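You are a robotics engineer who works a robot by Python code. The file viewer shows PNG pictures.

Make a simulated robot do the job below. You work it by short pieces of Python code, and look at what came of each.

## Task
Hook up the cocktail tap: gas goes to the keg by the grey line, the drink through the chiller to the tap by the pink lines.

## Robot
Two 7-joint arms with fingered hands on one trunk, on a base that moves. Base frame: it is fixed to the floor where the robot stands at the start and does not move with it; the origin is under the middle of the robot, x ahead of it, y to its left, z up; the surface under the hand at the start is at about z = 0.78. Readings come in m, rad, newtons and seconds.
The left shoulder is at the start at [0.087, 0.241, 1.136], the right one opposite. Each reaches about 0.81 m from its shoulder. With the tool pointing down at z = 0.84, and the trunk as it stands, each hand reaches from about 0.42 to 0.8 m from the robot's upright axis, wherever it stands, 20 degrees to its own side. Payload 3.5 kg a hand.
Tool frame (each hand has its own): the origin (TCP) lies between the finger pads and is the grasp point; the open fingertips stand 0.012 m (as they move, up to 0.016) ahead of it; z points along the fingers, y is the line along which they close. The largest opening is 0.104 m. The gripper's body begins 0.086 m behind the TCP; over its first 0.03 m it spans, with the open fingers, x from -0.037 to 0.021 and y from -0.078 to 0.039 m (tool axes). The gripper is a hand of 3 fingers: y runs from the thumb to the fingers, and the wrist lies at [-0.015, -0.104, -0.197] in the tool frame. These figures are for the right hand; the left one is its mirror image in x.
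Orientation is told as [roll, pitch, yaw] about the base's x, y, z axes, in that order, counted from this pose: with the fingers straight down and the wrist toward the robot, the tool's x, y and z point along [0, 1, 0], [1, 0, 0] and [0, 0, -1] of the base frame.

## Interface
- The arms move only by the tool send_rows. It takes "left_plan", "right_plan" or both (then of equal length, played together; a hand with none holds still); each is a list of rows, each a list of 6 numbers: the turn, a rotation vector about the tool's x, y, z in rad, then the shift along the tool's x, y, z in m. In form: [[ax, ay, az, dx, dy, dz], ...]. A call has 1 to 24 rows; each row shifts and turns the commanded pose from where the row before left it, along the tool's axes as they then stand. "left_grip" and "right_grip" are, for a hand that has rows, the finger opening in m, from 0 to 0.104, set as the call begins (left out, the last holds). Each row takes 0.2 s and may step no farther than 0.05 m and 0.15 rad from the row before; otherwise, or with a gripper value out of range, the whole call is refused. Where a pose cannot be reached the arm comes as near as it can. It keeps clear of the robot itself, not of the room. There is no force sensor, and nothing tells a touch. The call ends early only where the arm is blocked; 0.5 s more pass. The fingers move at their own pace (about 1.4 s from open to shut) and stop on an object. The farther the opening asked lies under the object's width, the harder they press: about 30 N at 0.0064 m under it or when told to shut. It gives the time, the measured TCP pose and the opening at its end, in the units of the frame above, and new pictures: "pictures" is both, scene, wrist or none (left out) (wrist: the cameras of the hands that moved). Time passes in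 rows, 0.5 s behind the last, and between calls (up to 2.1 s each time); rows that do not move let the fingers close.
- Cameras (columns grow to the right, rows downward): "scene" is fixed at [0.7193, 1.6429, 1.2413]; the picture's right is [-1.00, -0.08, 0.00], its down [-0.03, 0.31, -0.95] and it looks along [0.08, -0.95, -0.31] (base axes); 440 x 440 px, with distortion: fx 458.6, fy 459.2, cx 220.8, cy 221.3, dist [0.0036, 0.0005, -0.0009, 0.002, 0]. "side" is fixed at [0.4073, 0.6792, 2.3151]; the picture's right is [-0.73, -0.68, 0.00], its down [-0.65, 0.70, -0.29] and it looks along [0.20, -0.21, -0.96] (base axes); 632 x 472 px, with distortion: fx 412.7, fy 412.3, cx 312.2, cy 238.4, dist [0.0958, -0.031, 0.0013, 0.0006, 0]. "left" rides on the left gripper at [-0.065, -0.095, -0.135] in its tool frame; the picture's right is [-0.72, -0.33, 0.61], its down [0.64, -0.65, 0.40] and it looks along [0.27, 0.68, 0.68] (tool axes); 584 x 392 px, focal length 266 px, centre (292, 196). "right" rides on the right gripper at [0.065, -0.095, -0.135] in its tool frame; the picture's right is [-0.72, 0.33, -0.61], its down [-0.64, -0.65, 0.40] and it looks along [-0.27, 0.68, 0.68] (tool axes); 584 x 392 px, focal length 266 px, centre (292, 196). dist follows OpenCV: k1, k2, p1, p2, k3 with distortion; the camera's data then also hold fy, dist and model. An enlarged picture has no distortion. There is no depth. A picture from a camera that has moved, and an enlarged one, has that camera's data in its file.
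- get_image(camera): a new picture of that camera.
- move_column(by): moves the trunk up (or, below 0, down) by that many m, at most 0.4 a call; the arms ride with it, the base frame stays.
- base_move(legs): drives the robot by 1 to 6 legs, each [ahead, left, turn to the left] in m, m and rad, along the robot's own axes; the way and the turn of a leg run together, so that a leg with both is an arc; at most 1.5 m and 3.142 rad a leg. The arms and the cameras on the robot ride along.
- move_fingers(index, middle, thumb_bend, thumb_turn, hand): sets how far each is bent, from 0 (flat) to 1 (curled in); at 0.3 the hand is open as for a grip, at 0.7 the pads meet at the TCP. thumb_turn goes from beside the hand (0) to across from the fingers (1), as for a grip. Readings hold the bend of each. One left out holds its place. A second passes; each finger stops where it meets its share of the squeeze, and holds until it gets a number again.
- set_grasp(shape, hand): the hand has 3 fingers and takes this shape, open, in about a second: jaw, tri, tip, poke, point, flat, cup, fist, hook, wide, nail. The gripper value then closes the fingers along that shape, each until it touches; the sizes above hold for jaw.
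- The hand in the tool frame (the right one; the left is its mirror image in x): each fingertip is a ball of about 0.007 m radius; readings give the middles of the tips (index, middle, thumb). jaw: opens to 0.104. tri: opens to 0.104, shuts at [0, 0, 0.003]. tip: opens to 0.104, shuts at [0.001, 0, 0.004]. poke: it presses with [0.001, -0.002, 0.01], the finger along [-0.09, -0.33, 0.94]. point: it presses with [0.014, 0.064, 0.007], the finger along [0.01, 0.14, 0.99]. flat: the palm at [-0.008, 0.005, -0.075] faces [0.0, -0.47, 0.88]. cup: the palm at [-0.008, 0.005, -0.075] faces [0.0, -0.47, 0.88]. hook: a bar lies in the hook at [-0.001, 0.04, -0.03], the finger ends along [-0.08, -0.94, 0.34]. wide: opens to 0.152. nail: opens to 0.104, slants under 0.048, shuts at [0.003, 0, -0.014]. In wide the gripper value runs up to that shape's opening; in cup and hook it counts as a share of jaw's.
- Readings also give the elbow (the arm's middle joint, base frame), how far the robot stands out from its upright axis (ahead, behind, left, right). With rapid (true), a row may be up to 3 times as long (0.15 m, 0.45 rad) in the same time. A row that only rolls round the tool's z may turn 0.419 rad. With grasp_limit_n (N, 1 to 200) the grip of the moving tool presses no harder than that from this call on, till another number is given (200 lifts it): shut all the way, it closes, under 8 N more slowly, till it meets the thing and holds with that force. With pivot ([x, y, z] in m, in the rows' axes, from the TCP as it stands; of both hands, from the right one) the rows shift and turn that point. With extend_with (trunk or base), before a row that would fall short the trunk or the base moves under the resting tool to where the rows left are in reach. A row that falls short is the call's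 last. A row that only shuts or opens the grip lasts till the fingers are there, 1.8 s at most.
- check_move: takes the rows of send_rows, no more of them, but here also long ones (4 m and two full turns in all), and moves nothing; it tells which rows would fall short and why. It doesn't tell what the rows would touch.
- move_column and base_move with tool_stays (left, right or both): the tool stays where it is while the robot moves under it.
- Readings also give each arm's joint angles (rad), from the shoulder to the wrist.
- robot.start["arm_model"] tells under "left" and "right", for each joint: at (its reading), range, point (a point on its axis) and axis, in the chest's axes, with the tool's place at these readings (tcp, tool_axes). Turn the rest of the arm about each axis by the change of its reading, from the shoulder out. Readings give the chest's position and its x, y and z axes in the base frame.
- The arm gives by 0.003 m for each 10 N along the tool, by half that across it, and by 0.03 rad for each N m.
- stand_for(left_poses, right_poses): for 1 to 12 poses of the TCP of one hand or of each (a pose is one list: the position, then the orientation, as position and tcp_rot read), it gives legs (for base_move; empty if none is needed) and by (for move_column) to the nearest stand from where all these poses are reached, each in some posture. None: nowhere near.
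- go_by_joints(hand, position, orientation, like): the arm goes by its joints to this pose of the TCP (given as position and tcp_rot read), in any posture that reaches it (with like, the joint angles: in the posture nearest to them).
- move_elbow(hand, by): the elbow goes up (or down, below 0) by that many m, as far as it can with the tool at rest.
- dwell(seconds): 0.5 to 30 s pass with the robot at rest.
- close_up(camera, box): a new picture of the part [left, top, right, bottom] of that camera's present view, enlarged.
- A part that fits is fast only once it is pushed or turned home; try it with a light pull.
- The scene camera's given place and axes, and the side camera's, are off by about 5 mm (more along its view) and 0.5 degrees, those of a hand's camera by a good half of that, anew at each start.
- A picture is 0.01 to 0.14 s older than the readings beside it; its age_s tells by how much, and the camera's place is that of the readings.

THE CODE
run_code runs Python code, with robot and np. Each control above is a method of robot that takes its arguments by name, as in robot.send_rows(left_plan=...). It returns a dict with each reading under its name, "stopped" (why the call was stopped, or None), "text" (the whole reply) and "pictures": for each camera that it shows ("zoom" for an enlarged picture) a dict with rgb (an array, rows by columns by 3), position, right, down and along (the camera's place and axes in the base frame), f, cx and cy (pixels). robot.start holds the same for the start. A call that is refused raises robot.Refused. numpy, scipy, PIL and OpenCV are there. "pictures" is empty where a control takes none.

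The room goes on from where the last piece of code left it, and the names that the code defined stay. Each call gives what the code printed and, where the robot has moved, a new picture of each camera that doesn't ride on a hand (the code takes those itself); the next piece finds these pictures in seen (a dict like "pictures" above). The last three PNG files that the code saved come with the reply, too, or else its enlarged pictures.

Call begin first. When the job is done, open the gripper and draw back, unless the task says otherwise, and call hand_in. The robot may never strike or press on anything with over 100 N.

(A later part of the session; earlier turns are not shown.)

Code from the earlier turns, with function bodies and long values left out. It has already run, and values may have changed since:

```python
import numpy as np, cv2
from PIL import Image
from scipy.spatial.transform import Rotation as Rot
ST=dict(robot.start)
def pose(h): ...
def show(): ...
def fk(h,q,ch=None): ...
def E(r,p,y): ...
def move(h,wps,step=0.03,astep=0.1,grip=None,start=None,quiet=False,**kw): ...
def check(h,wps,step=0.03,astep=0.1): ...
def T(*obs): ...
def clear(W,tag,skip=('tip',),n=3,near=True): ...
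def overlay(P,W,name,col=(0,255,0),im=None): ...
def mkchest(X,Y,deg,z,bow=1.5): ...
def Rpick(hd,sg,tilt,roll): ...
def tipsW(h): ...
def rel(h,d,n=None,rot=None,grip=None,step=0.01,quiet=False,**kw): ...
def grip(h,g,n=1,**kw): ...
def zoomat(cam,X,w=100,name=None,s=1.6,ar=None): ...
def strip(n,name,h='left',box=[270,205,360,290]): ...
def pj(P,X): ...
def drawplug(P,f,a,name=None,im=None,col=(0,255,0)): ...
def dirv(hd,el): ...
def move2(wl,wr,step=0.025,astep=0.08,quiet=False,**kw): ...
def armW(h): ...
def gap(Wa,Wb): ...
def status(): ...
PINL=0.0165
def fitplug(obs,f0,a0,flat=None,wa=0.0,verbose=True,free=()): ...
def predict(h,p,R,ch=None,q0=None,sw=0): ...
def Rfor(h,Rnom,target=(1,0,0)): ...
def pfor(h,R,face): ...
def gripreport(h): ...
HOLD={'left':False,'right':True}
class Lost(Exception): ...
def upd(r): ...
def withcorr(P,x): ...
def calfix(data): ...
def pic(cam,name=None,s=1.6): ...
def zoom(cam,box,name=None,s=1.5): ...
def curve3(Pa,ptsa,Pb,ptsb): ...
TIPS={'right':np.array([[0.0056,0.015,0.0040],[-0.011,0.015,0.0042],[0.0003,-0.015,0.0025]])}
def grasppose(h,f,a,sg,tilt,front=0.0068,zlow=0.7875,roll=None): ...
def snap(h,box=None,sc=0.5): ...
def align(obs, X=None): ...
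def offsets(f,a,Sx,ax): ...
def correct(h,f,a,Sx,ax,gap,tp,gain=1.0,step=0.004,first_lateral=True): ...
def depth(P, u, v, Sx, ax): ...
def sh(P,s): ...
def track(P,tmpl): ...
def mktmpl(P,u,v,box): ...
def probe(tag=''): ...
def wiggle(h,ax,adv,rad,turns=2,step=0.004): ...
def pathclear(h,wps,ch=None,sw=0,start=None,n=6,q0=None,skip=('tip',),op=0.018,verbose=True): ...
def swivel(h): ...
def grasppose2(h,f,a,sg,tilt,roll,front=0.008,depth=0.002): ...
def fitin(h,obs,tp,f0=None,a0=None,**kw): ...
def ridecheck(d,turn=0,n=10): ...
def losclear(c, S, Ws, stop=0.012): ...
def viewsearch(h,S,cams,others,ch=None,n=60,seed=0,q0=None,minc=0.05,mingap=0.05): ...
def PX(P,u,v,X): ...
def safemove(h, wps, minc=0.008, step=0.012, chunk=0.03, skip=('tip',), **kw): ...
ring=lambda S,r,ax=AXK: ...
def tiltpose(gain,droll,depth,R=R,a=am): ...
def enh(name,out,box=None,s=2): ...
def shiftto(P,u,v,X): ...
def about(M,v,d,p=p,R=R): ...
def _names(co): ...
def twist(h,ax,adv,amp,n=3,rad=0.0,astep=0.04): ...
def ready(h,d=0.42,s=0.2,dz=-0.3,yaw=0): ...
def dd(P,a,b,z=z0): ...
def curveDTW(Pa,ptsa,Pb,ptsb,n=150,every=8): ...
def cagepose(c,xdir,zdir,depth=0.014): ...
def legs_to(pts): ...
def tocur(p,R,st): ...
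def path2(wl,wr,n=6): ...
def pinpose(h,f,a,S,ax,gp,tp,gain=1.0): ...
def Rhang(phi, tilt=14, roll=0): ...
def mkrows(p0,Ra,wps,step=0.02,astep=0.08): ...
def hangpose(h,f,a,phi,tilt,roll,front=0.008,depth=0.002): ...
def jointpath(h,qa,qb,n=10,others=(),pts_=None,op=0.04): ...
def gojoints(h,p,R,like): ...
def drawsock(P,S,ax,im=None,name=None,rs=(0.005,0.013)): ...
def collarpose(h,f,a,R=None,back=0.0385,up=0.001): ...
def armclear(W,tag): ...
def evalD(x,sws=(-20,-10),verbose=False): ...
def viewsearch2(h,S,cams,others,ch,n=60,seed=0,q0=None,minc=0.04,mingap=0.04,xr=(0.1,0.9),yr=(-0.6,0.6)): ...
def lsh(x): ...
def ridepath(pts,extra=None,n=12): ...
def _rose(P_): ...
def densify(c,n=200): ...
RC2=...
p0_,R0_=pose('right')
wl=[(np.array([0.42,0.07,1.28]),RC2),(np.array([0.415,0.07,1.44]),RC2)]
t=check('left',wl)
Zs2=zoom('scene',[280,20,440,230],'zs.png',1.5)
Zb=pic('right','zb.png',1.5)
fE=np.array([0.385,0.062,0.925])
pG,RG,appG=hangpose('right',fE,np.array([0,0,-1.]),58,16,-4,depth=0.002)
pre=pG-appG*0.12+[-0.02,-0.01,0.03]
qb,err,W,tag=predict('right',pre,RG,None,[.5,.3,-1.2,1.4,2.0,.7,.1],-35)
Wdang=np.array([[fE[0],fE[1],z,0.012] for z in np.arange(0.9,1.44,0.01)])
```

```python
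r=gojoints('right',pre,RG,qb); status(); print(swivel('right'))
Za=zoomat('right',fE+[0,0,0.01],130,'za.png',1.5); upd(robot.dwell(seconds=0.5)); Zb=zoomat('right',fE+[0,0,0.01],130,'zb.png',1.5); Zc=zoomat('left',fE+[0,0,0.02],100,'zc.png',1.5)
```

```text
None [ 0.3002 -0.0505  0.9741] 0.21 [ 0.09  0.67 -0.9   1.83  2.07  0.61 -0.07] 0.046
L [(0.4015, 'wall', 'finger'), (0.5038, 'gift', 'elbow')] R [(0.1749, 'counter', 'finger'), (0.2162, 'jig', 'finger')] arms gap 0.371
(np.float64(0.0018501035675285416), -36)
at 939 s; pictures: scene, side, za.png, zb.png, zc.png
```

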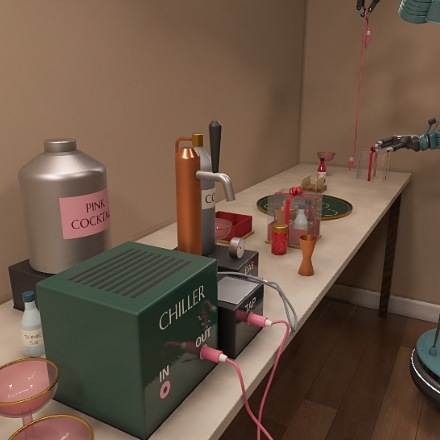

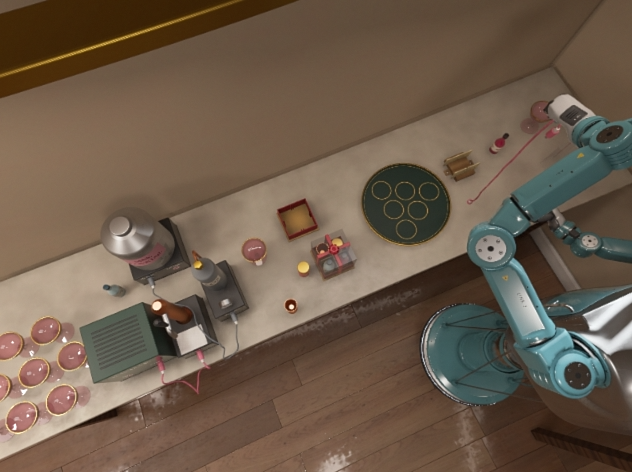

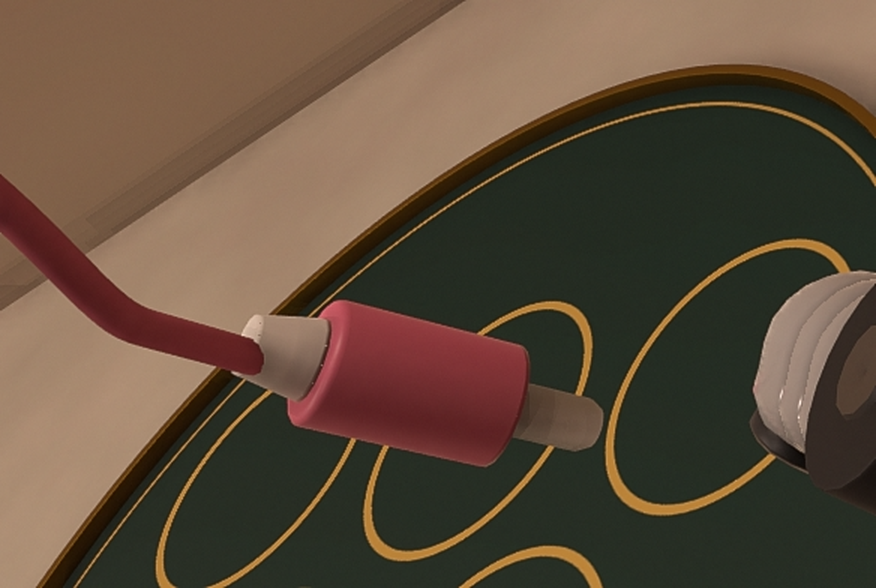

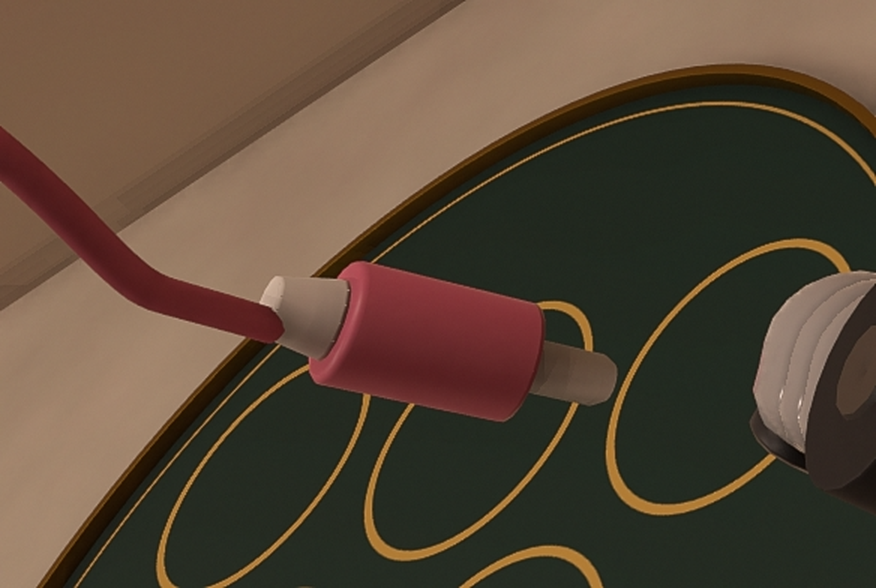

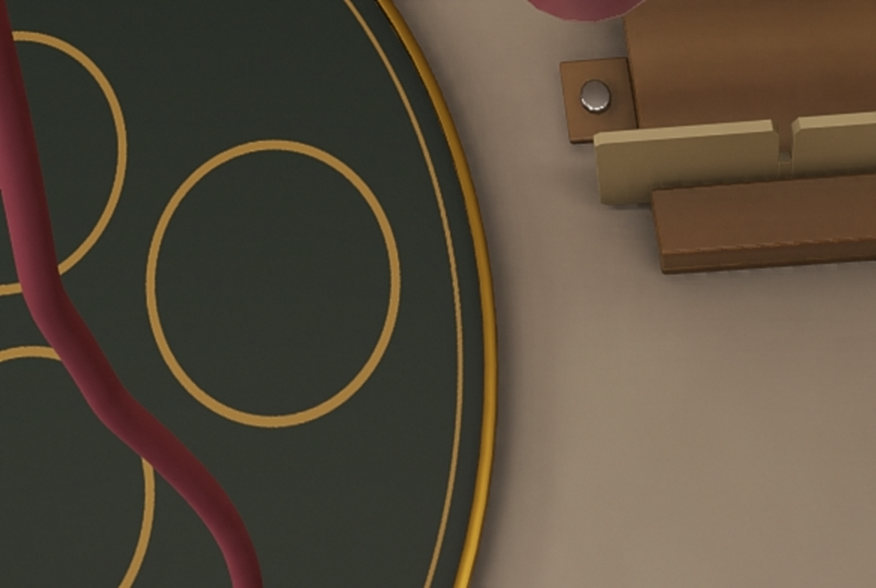

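```python
upd(robot.dwell(seconds=10))
Za=zoomat('right',fE+[0,0,0.01],130,'za.png',1.5); upd(robot.dwell(seconds=0.7)); Za_=zoomat('right',fE+[0,0,0.01],130,None,1.5)
def pinkcen(P):
    im=P['rgb'].astype(int); m=(im[...,0]>im[...,1]*1.7)&(im[...,0]>90)&(im[...,2]>im[...,1]*1.05); m=cv2.erode(m.astype(np.uint8),np.ones((25,25)))>0
    ys,xs=np.nonzero(m); return np.array([xs.mean(),ys.mean()]).round(1)
print(pinkcen(Za),pinkcen(Za_))
side=np.cross([0,0,1],appG)
move('right',[(pG-appG*0.075-side*0.05+[0,0,0.0],RG)],step=0.015); status()
Zb=zoomat('right',fE+[0,0,0.01],130,'zb.png',1.5); upd(robot.dwell(seconds=0.7)); Zb_=zoomat('right',fE+[0,0,0.01],130,None,1.5); print(pinkcen(Zb),pinkcen(Zb_))
Zs2=zoomat('scene',fE+[0,0,0.02],74,'zs.png',1.5)
```

```text
code264:5: RuntimeWarning: Mean of empty slice.
  ys,xs=np.nonzero(m); return np.array([xs.mean(),ys.mean()]).round(1)
numpy/_core/_methods.py:144: RuntimeWarning: invalid value encountered in scalar divide
  ret = ret.dtype.type(ret / rcount)
[nan nan] [nan nan]
right at [ 0.3871 -0.0282  0.9426] err mm [-0.1 -0.5  2.1] rot err 0.3 open 0.046 q [ 0.3   0.45 -0.89  1.43  2.    0.45  0.03]
L [(0.4029, 'wall', 'finger'), (0.5039, 'gift', 'elbow')] R [(0.1302, 'jig', 'finger'), (0.1433, 'counter', 'finger')] arms gap 0.371
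[nan nan] [239.9 179. ]
at 955 s; pictures: scene, side, za.png, zb.png, zs.png
```

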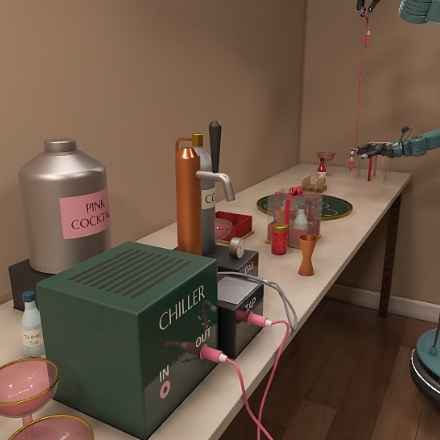

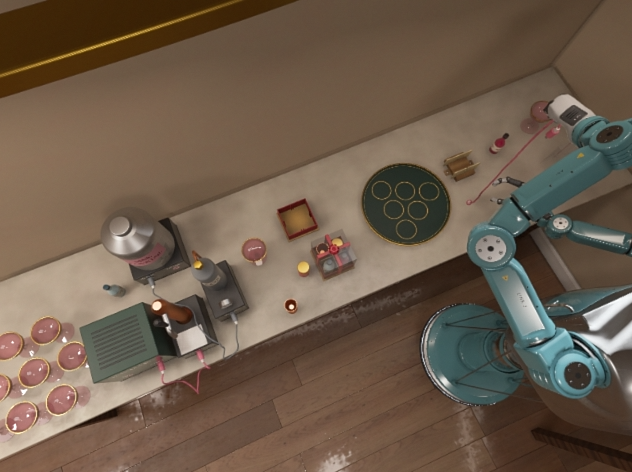

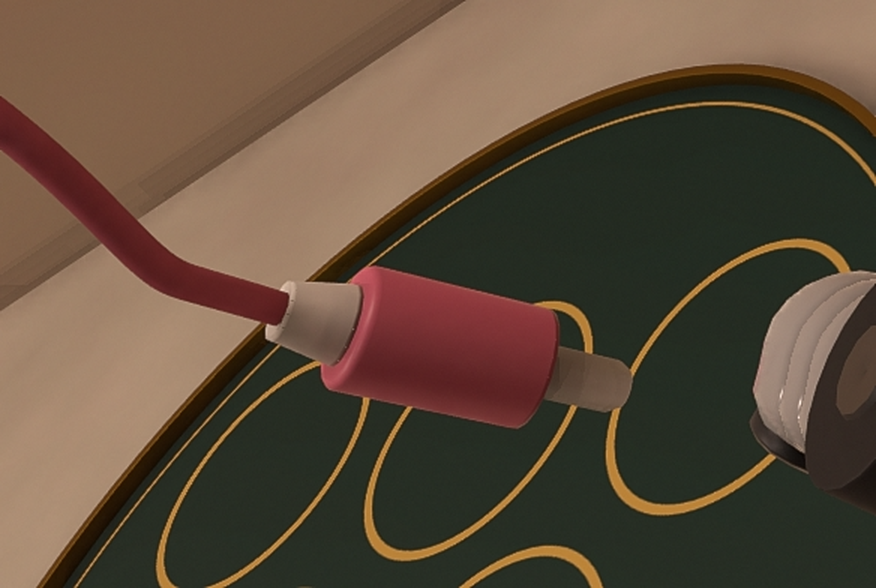

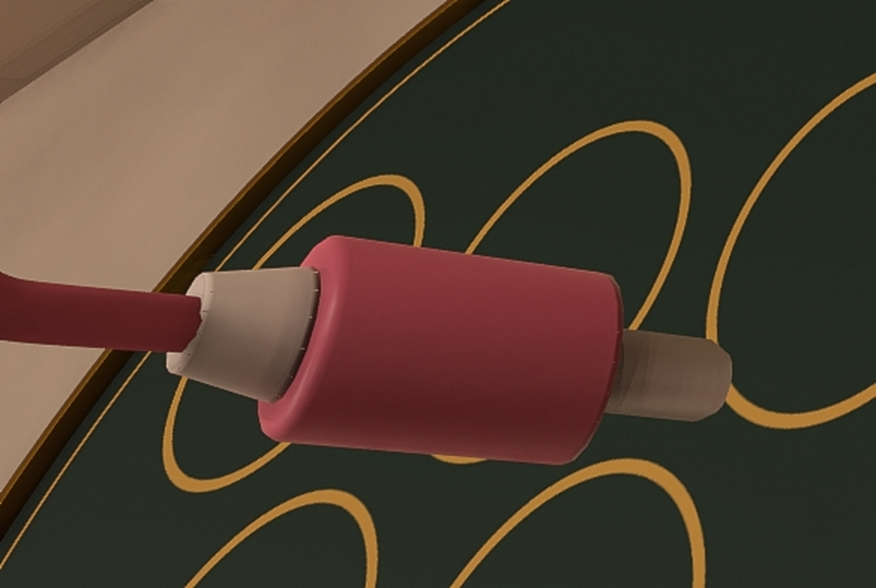

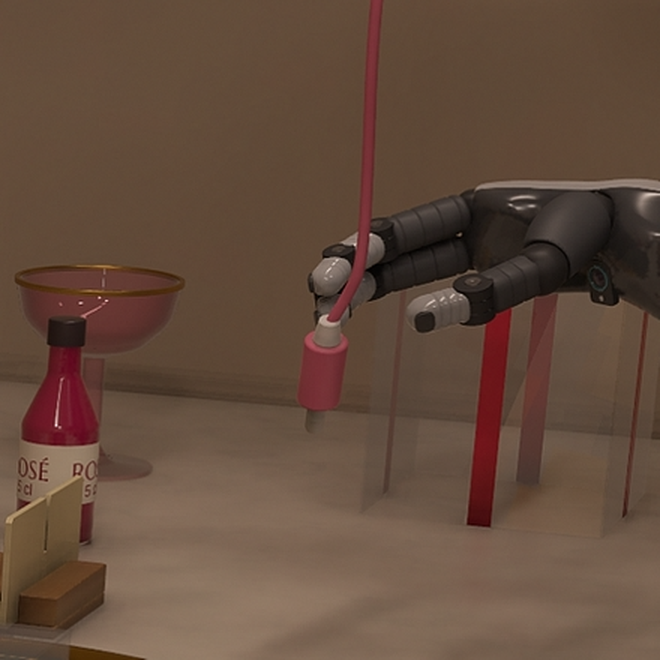

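```python
def pinkcen(P):
    im=cv2.GaussianBlur(P['rgb'],(5,5),0).astype(float); m=(im[...,0]>im[...,1]*1.8)&(im[...,0]>70)&(im[...,2]>im[...,1]*0.95); m=cv2.morphologyEx(m.astype(np.uint8),cv2.MORPH_OPEN,np.ones((45,45),np.uint8))>0
    ys,xs=np.nonzero(m); return (np.array([xs.mean(),ys.mean()])*1.5).round(1)
print(pinkcen(Za),pinkcen(Za_),pinkcen(Zb),pinkcen(Zb_))
o1=[(Za,'b',378,266),(Za,'b',465,287),(Za,'b',550,309),(Za,'b',335,391),(Za,'b',425,410),(Za,'b',515,428),(Za,'fc',559,335),(Za,'fc',548,387),(Za,'fc',530,420),(Za,-0.040,279,309),(Za,'p',562,347),(Za,'p',618,358),(Za,'p',548,400),(Za,'p',606,410),
(Zb,'b',338,236),(Zb,'b',470,253),(Zb,'b',608,274),(Zb,'b',282,442),(Zb,'b',420,453),(Zb,'b',562,464),(Zb,'fc',623,320),(Zb,'fc',609,405),(Zb,'fc',585,450),(Zb,-0.040,189,323),(Zb,'p',628,329),(Zb,'p',708,339),(Zb,'p',610,413),(Zb,'p',698,420)]
fE1,aE1=fitplug(o1,fE,np.array([0.15,0,-1.]))
o2=o1+[(Zs2,'b',304,342),(Zs2,'b',298,400),(Zs2,'b',348,346),(Zs2,'b',339,404),(Zs2,-0.040,330,321),(Zs2,PINL-0.001,314,430)]
fE2,aE2=fitplug(o2,fE1,aE1,free=(Zs2,))
drawplug(Zb,fE2,aE2,'zb2.png');
```

```text
[449.9 346.4] [456.7 315.2] [454.8 343.2] [453.8 333. ]
face [0.3905 0.0643 0.9107] axis [ 0.1081 -0.4265 -0.898 ] heading -75.8 elev -63.9 rms mm 0.44 shift []
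face [0.3906 0.0646 0.9109] axis [ 0.1387 -0.3945 -0.9084] heading -70.6 elev -65.3 rms mm 0.41 shift [[ 2.3865 12.7317 -2.5995]]
at 955 s; pictures: zb2.png
```

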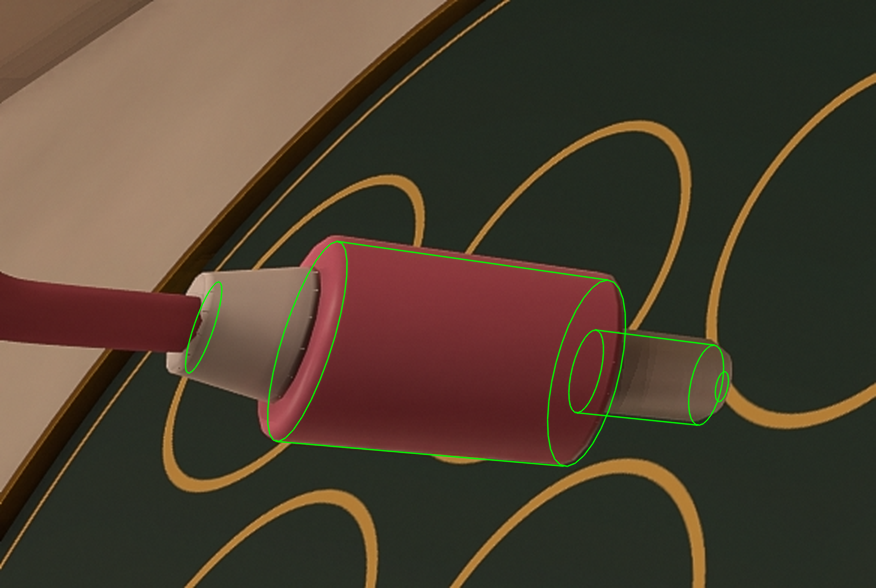

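```python
upd(robot.dwell(seconds=25))
Zb=zoomat('right',fE2-aE2*0.012,110,'zb.png',1.5); cs_=[pinkcen(Zb)]
for i in range(2):
    upd(robot.dwell(seconds=0.5)); cs_.append(pinkcen(zoomat('right',fE2-aE2*0.012,110,None,1.5)))
print(cs_)
Zd=zoomat('side',fE2+[0,-0.04,0.01],106,'zd.png',1.4); overlay(Zd,tipsW('right'),'zd2.png',im=drawplug(Zd,fE2,aE2));
```

```text
[array([414.7, 268.1]), array([414.2, 268.5]), array([412.7, 268.9])]
at 981 s; pictures: scene, side, zb.png, zd.png, zd2.png
```

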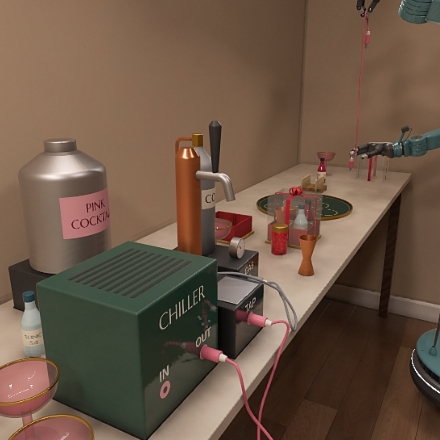

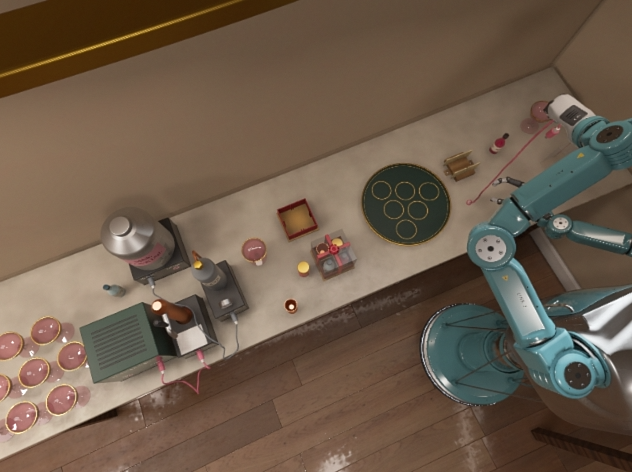

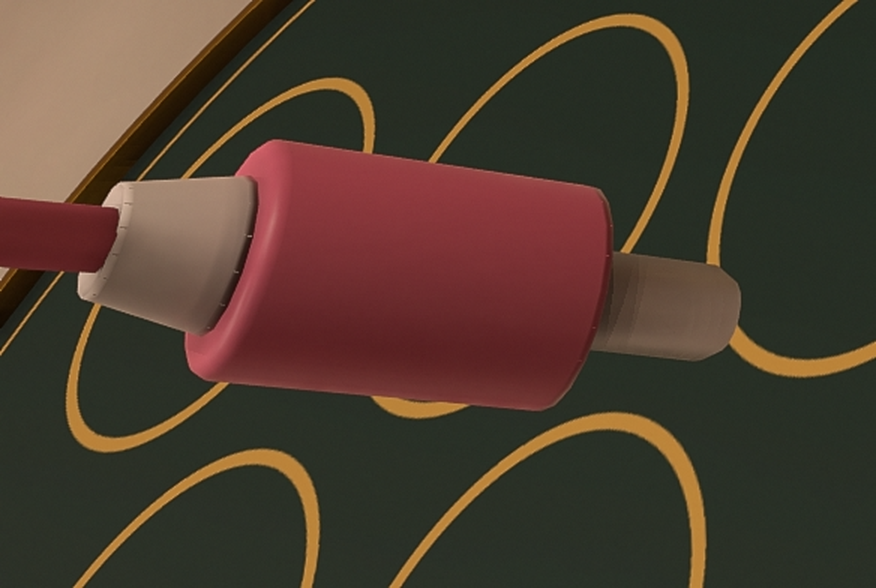

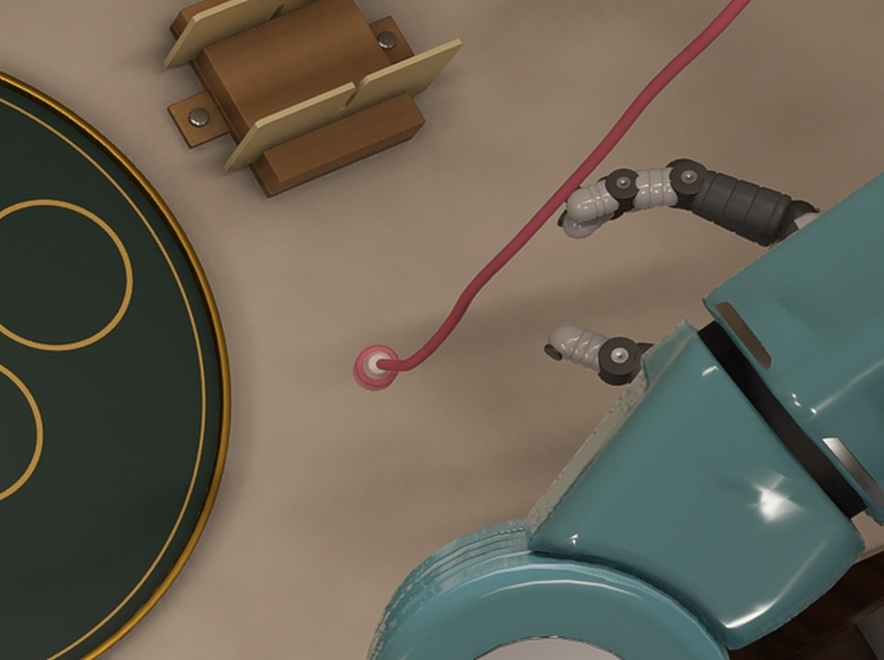

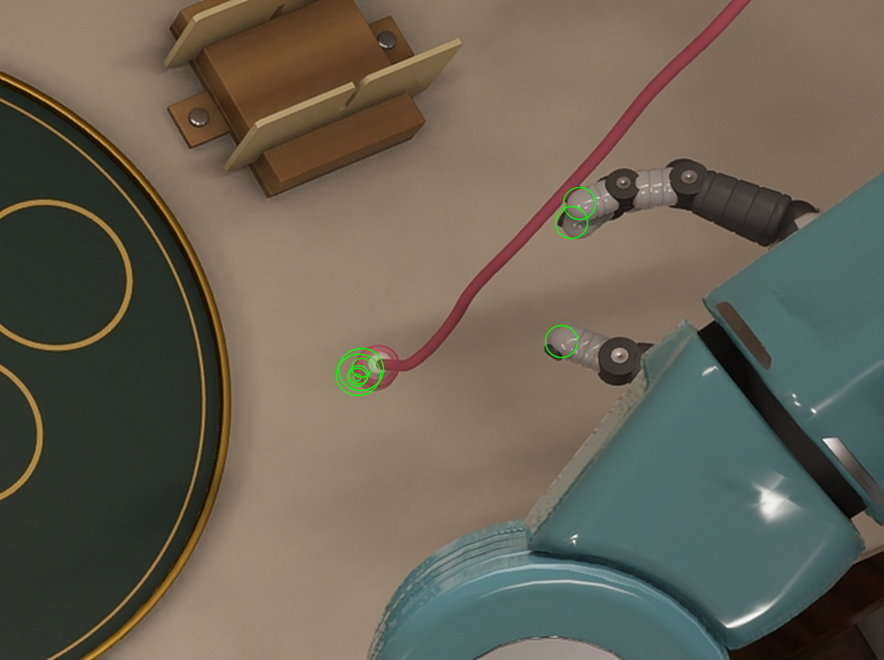

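```python
Zd2=shiftto(Zd,567,341,tipsW('right')[2,:3])
o1=[(Zb,'b',282,140),(Zb,'b',440,162),(Zb,'b',595,186),(Zb,'b',212,381),(Zb,'b',380,396),(Zb,'b',538,410),(Zb,'fc',612,240),(Zb,'fc',595,340),(Zb,'fc',562,396),(Zb,-0.040,106,243),(Zb,'p',622,253),(Zb,'p',712,264),(Zb,'p',594,351),(Zb,'p',695,360),(Zb,'rc',185,345),(Zb,'rc',238,175),
(Zd2,-0.040,378,364),(Zd2,-0.028,376,366.5),(Zd2,-0.002,375.5,368.5)]
fE3,aE3=fitplug(o1,fE2,aE2)
drawplug(Zb,fE3,aE3,'zb2.png')
pG,RG,appG=hangpose('right',fE3,aE3,62,16,-4,front=0.008,depth=0.002); print(pG,appG)
q,err,W,tag=predict('right',pG,RG,None,None,-35); print(q.round(2),err,clear(W,tag))
print('deep',(pG+TIPS['right']@RG.T-fE3)@appG*1000,'along',(pG+TIPS['right']@RG.T-fE3)@aE3*1000)
wr=[(pG-appG*0.06,RG),(pG-appG*0.015,RG)]; pathclear('right',wr,sw=-35,n=8); t=check('right',wr+[(pG,RG)])
```

```text
face [0.3887 0.0616 0.9144] axis [ 0.1319 -0.3989 -0.9074] heading -71.7 elev -65.2 rms mm 0.38 shift []
[0.3856 0.0689 0.9326] [ 0.4883  0.8259 -0.2818]
[ 0.57  0.3  -1.32  1.31  2.16  0.79 -0.33] 1.2130552423766526e-06 [(0.1313, 'tray', 'finger'), (0.1336, 'jig', 'finger'), (0.141, 'counter', 'thumb')]
deep [ 3.6796 -0.6931  2.8766] along [-24.0406  -7.9922 -19.6455]
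[0.356 0.019 0.949] (0.1344, 'jig', 'finger') ikerr 0.0 q [ 0.44  0.48 -1.21  1.57  2.17  0.78 -0.43]
[0.378 0.057 0.937] (0.14, 'jig', 'finger') ikerr 0.0 q [ 0.54  0.35 -1.3   1.38  2.17  0.79 -0.36]
every row is in reach
right fingertips at the last pose, as now bent (base frame): [[0.402, -0.116, 0.947], [0.397, -0.124, 0.933], [0.364, -0.071, 0.923]]
at 981 s; pictures: scene, side, zb2.png
```

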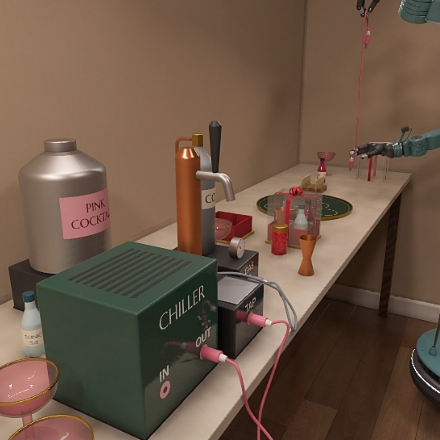

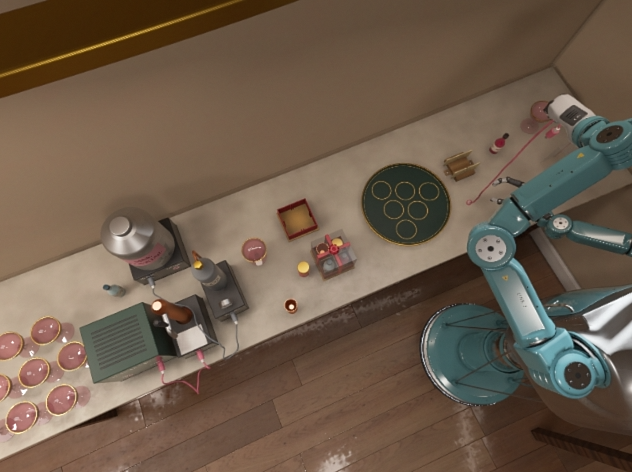

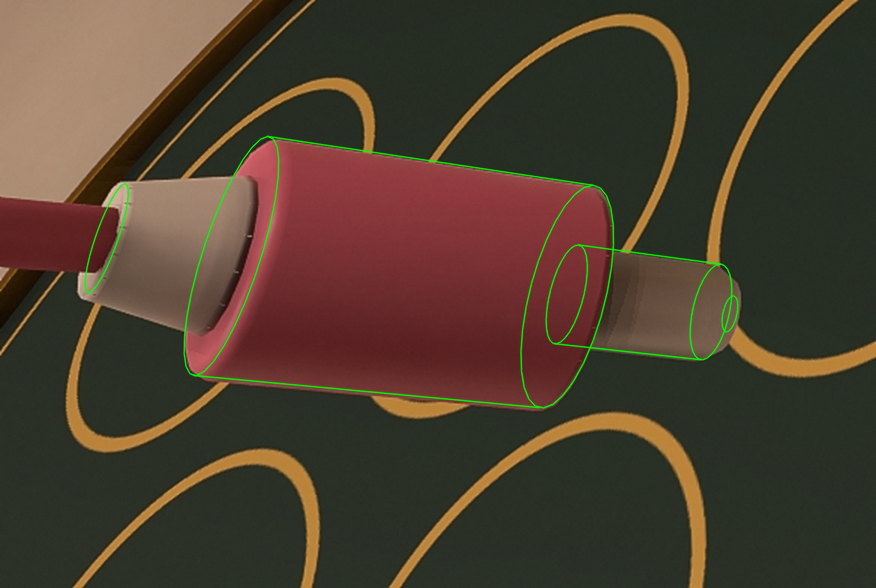

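```python
move('right',[(pG-appG*0.06,RG),(pG-appG*0.015,RG),(pG,RG)],step=0.01,astep=0.05); grip('right',0.036,n=1,grasp_limit_n=10); print(pose('right')[0]-pG)
upd(robot.dwell(seconds=3))
Za=zoom('right',[225,200,405,330],'za.png',1.5); Zd=zoomat('side',fE3+[0,-0.02,0.01],106,None,1.4)
overlay(Za,tipsW('right'),'za.png',im=drawplug(Za,fE3,aE3)); 
c_=pj(Zd,fE3); Image.fromarray(Zd['rgb']).resize((int(Zd['rgb'].shape[1]*1.4),int(Zd['rgb'].shape[0]*1.4)),Image.LANCZOS).crop((int(c_[0])-110,int(c_[1])-110,int(c_[0])+110,int(c_[1])+110)).resize((660,660),Image.LANCZOS).save('zd.png'); print(int(c_[0])-110,int(c_[1])-110)
print([(pj(Zd,w[:3])-[int(c_[0])-110,int(c_[1])-110])*3 for w in tipsW('right')])
```

```text
right at [0.3876 0.0677 0.9348] err mm [-2.   1.2 -2.2] rot err 0.26 open 0.046 q [ 0.42  0.25 -1.06  1.32  2.06  0.64 -0.47]
right open 0.0352 tips [[0.007, 0.0249, 0.0046], [-0.011, 0.0249, 0.0041], [0.0008, -0.025, 0.0023]] bend [0.56, 0.57, 0.56, 1.0]
[ 0.0021 -0.0013  0.0022]
290 250
[array([322.6873, 116.4277]), array([357.7763, 132.6544]), array([309.8369, 474.7914])]
at 989 s; pictures: scene, side, za.png, zd.png
```

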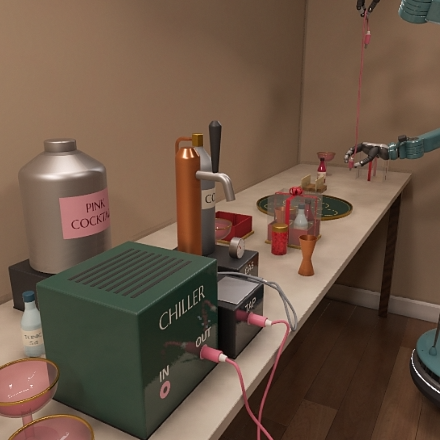

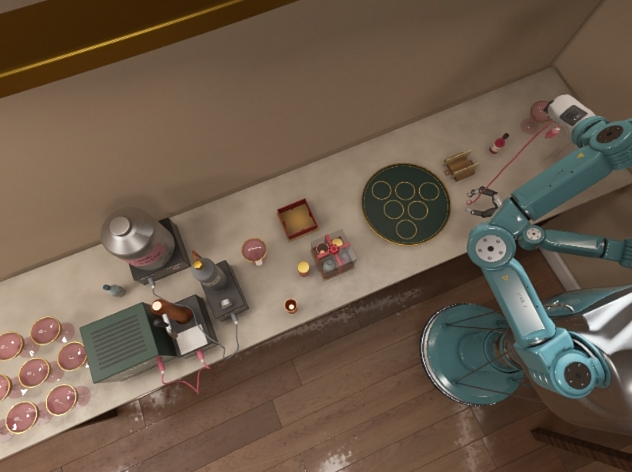

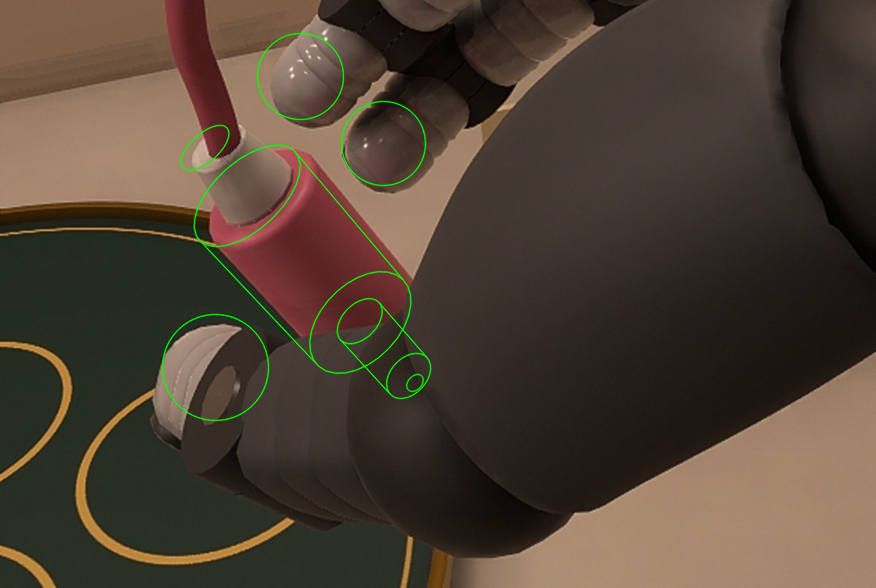

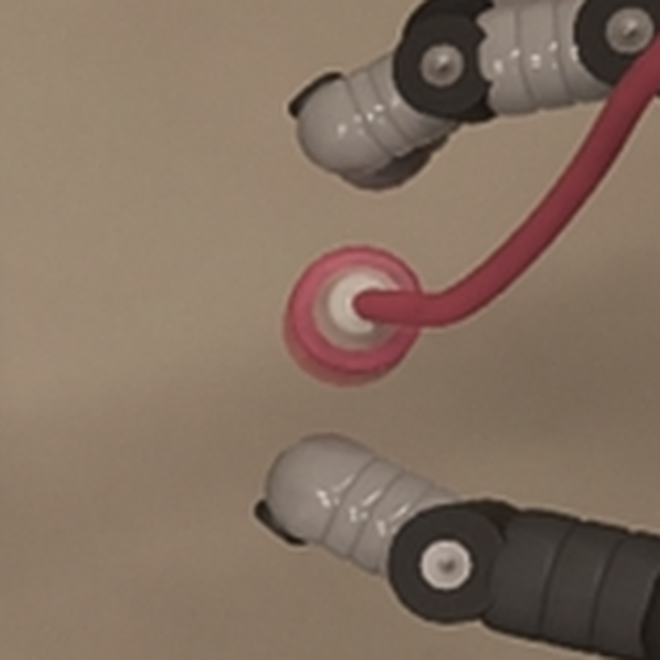

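```python
rel('right',aE3*0.0022-appG*0.0003,n=1); grip('right',0.0,n=1,grasp_limit_n=10); grip('right',0.0,n=2); HOLD['right']=True
def sidecrop(X,name,half=110):
    Z=zoomat('side',X,106,None,1.4); c_=pj(Z,X); o=(int(c_[0])-half,int(c_[1])-half)
    Image.fromarray(Z['rgb']).resize((int(Z['rgb'].shape[1]*1.4),int(Z['rgb'].shape[0]*1.4)),Image.LANCZOS).crop((o[0],o[1],o[0]+2*half,o[1]+2*half)).resize((660,660),Image.LANCZOS).save(name); return Z,o
Za=zoom('right',[225,200,405,330],'za.png',1.5); Zd,o_=sidecrop(fE3,'zd.png'); Zs2=zoomat('scene',fE3+[0,0,0.02],74,'zs.png',1.5)
```

```text
right at [0.3864 0.0679 0.9328] err mm [ 1.4 -1.4  0.1] rot err 0.3 open 0.0367 q [ 0.42  0.24 -1.06  1.31  2.05  0.64 -0.46]
right open 0.0147 tips [[0.0062, 0.0111, 0.0038], [-0.0112, 0.0105, 0.0039], [0.0008, -0.0163, 0.0032]] bend [0.67, 0.67, 0.62, 1.0]
right open 0.0117 tips [[0.0065, 0.0109, 0.0044], [-0.0112, 0.0105, 0.0039], [0.0009, -0.0159, 0.0034]] bend [0.67, 0.67, 0.63, 1.0]
at 992 s; pictures: scene, side, za.png, zd.png, zs.png
```

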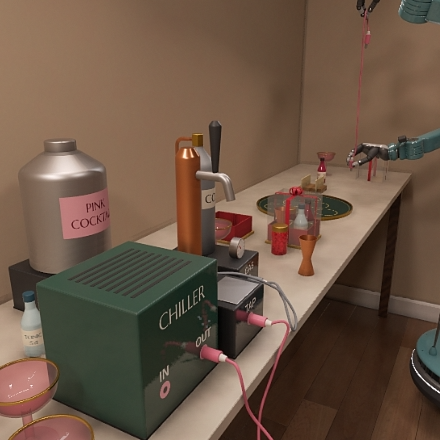

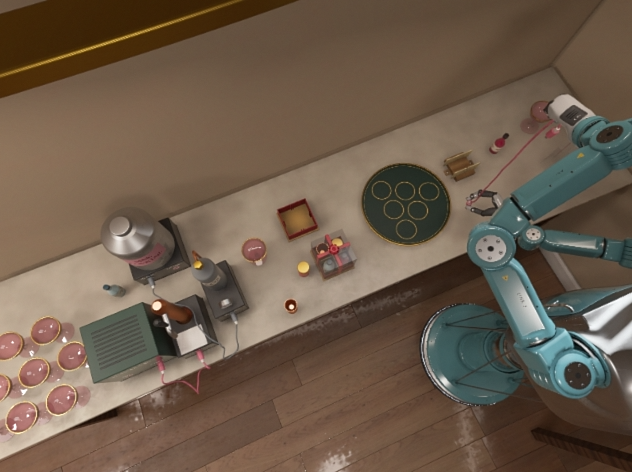

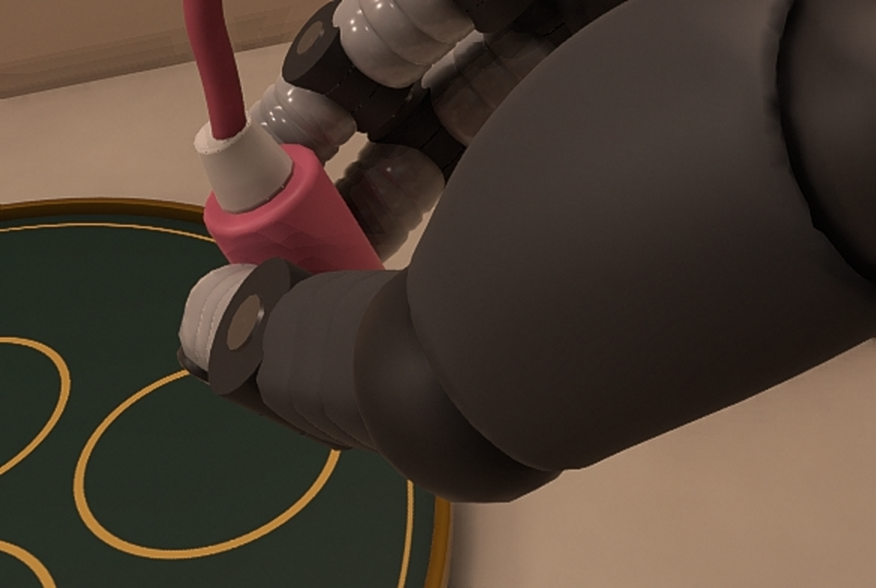

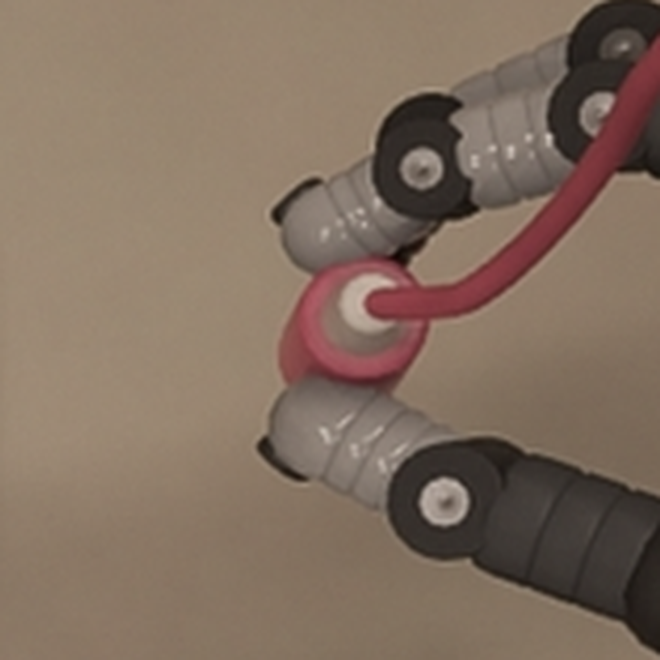

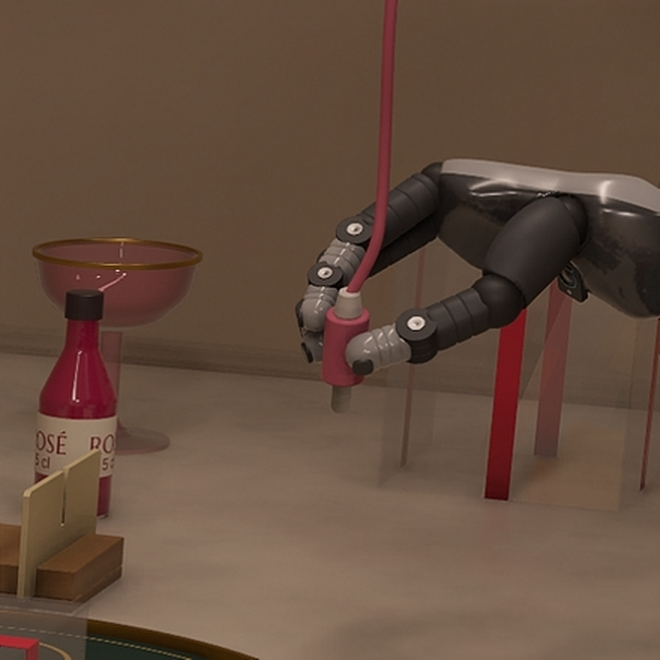

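```python
RL3=Rot.from_euler('z',-20,degrees=True).as_matrix()@RC2
wl=[(np.array([0.39,0.27,1.24]),RL3)]; t=check('left',wl); move('left',wl,step=0.02)
def hoprows(h,p1,R1,q0,sw=-35,n=12):
    qb,err,W,tag=predict(h,p1,R1,None,q0,sw); qa=np.array(ST[h+'_joint angles']); print('target q',qb.round(2),err)
    p0_,R0_=pose(h); pf,Rf,_,_=fk(h,qa); w=[]
    for t in np.linspace(0,1,n+1)[1:]:
        p_,R_,_,_=fk(h,qa+(qb-qa)*t); w.append((p_+(p0_-pf)*(1-t),R_))
    return qb,w
pT=np.array([0.32,-0.12,1.10]); RT=Rpick(-45,1,18,10)
qb,wpsJ=hoprows('right',pT,RT,[0.6,0.7,-0.5,2.1,0.7,-1.5,0.3])
jointpath('right',ST['right_joint angles'],qb,n=6,others=(armW('left')[0],),op=0.018)
print([np.linalg.norm(w[0]-pose('left')[0]).round(2) for w in wpsJ]); t=check('right',wpsJ)
Za=zoom('right',[225,200,405,330],'za.png',1.5)
```

```text
every row is in reach
left fingertips at the last pose, as now bent (base frame): [[0.467, 0.08, 1.24], [0.469, 0.096, 1.232], [0.465, 0.089, 1.238]]
left at [0.3897 0.273  1.2393] err mm [ 0.3 -3.   0.7] rot err 0.32 open 0.0 q [ 1.18  0.96 -0.86  1.82  1.3  -1.08  0.88]
target q [ 0.84  0.67 -0.77  2.06  0.76 -1.61  0.05] 1.0365643813193272e-06
0.0 [0.385 0.069 0.933] [(0.1272, 'tray', 'tip')] [np.float64(0.308)] plugdir [ 0.11 -0.41 -0.9 ]
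0.17 [0.375 0.118 1.014] [(0.2009, 'counter', 'wrist')] [np.float64(0.24)] plugdir [ 0.41 -0.31 -0.86]
0.33 [0.339 0.138 1.058] [(0.2461, 'tray', 'tip')] [np.float64(0.185)] plugdir [ 0.62 -0.25 -0.75]
0.5 [0.306 0.122 1.066] [(0.2626, 'tray', 'tip')] [np.float64(0.184)] plugdir [ 0.75 -0.25 -0.61]
0.67 [0.296 0.068 1.059] [(0.2641, 'counter', 'tip')] [np.float64(0.215)] plugdir [ 0.82 -0.35 -0.44]
0.83 [ 0.307 -0.017  1.064] [(0.2525, 'wallR', 'elbow')] [np.float64(0.261)] plugdir [ 0.83 -0.52 -0.22]
1.0 [ 0.32 -0.12  1.1 ] [(0.2337, 'wallR', 'elbow')] [np.float64(0.327)] plugdir [ 0.71 -0.7   0.07]
[np.float64(0.32), np.float64(0.27), np.float64(0.25), np.float64(0.23), np.float64(0.23), np.float64(0.24), np.float64(0.26), np.float64(0.29), np.float64(0.32), np.float64(0.35), np.float64(0.38), np.float64(0.42)]
every row is in reach
right fingertips at the last pose, as now bent (base frame): [[0.25, -0.234, 1.093], [0.256, -0.249, 1.098], [0.227, -0.247, 1.1]]
at 996 s; pictures: scene, side, za.png
```

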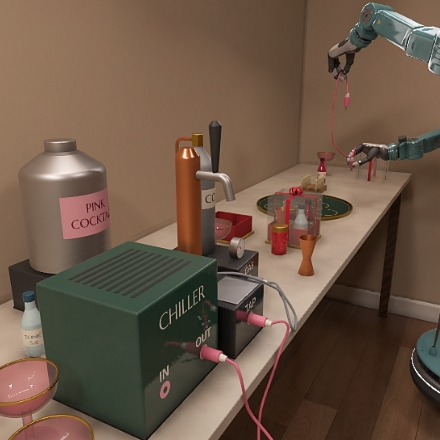

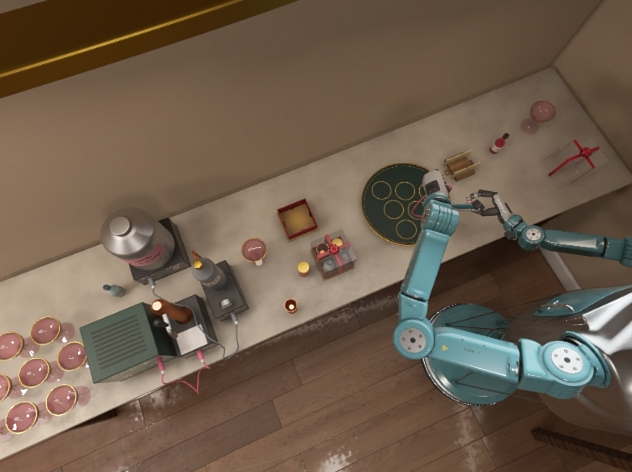

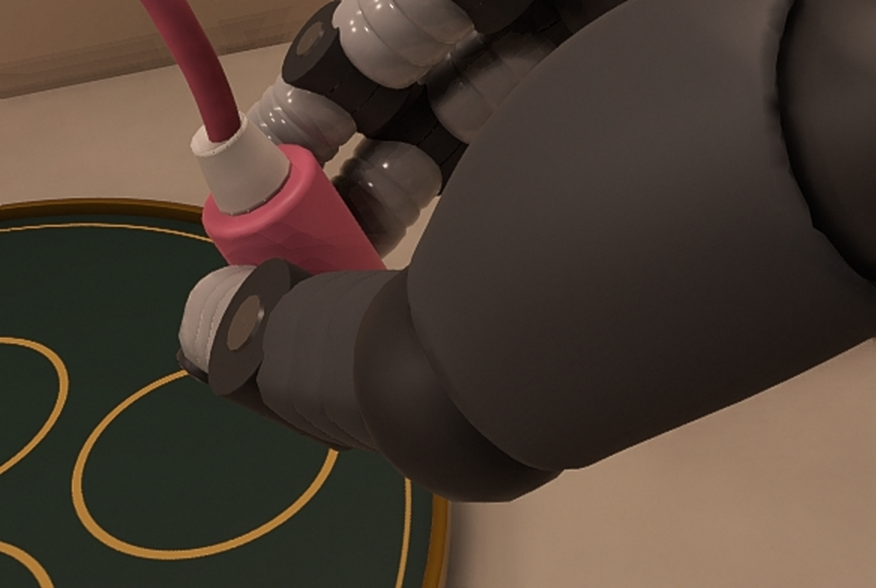

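```python
move('right',wpsJ[:6],step=0.02,astep=0.07)
if ST['right_joint angles'][5]<0 and abs(ST['right_joint angles'][4]-1.4)<0.9:
    move('right',wpsJ[6:],step=0.02,astep=0.07)
status(); print(ST['right_fingertips'])
Za=zoom('right',[225,200,405,330],'za.png',1.5); Pl=pic('left','l.png',1.5); Pr=pic('right','r.png',1.5)
```

```text
right at [0.3064 0.1213 1.0656] err mm [ 0.4 -0.3  0.5] rot err 0.46 open 0.0123 q [ 1.21  0.58 -1.74  1.68  1.3   0.09  0.37]
L [(0.3833, 'gift', 'finger'), (0.3904, 'wall', 'finger')] R [(0.2664, 'tray', 'thumb'), (0.2705, 'counter', 'thumb')] arms gap 0.184
[[0.005, 0.011, 0.0038], [-0.0106, 0.0104, 0.0043], [-0.0006, -0.016, 0.0032]]
at 1003 s; pictures: scene, side, za.png, l.png, r.png
```

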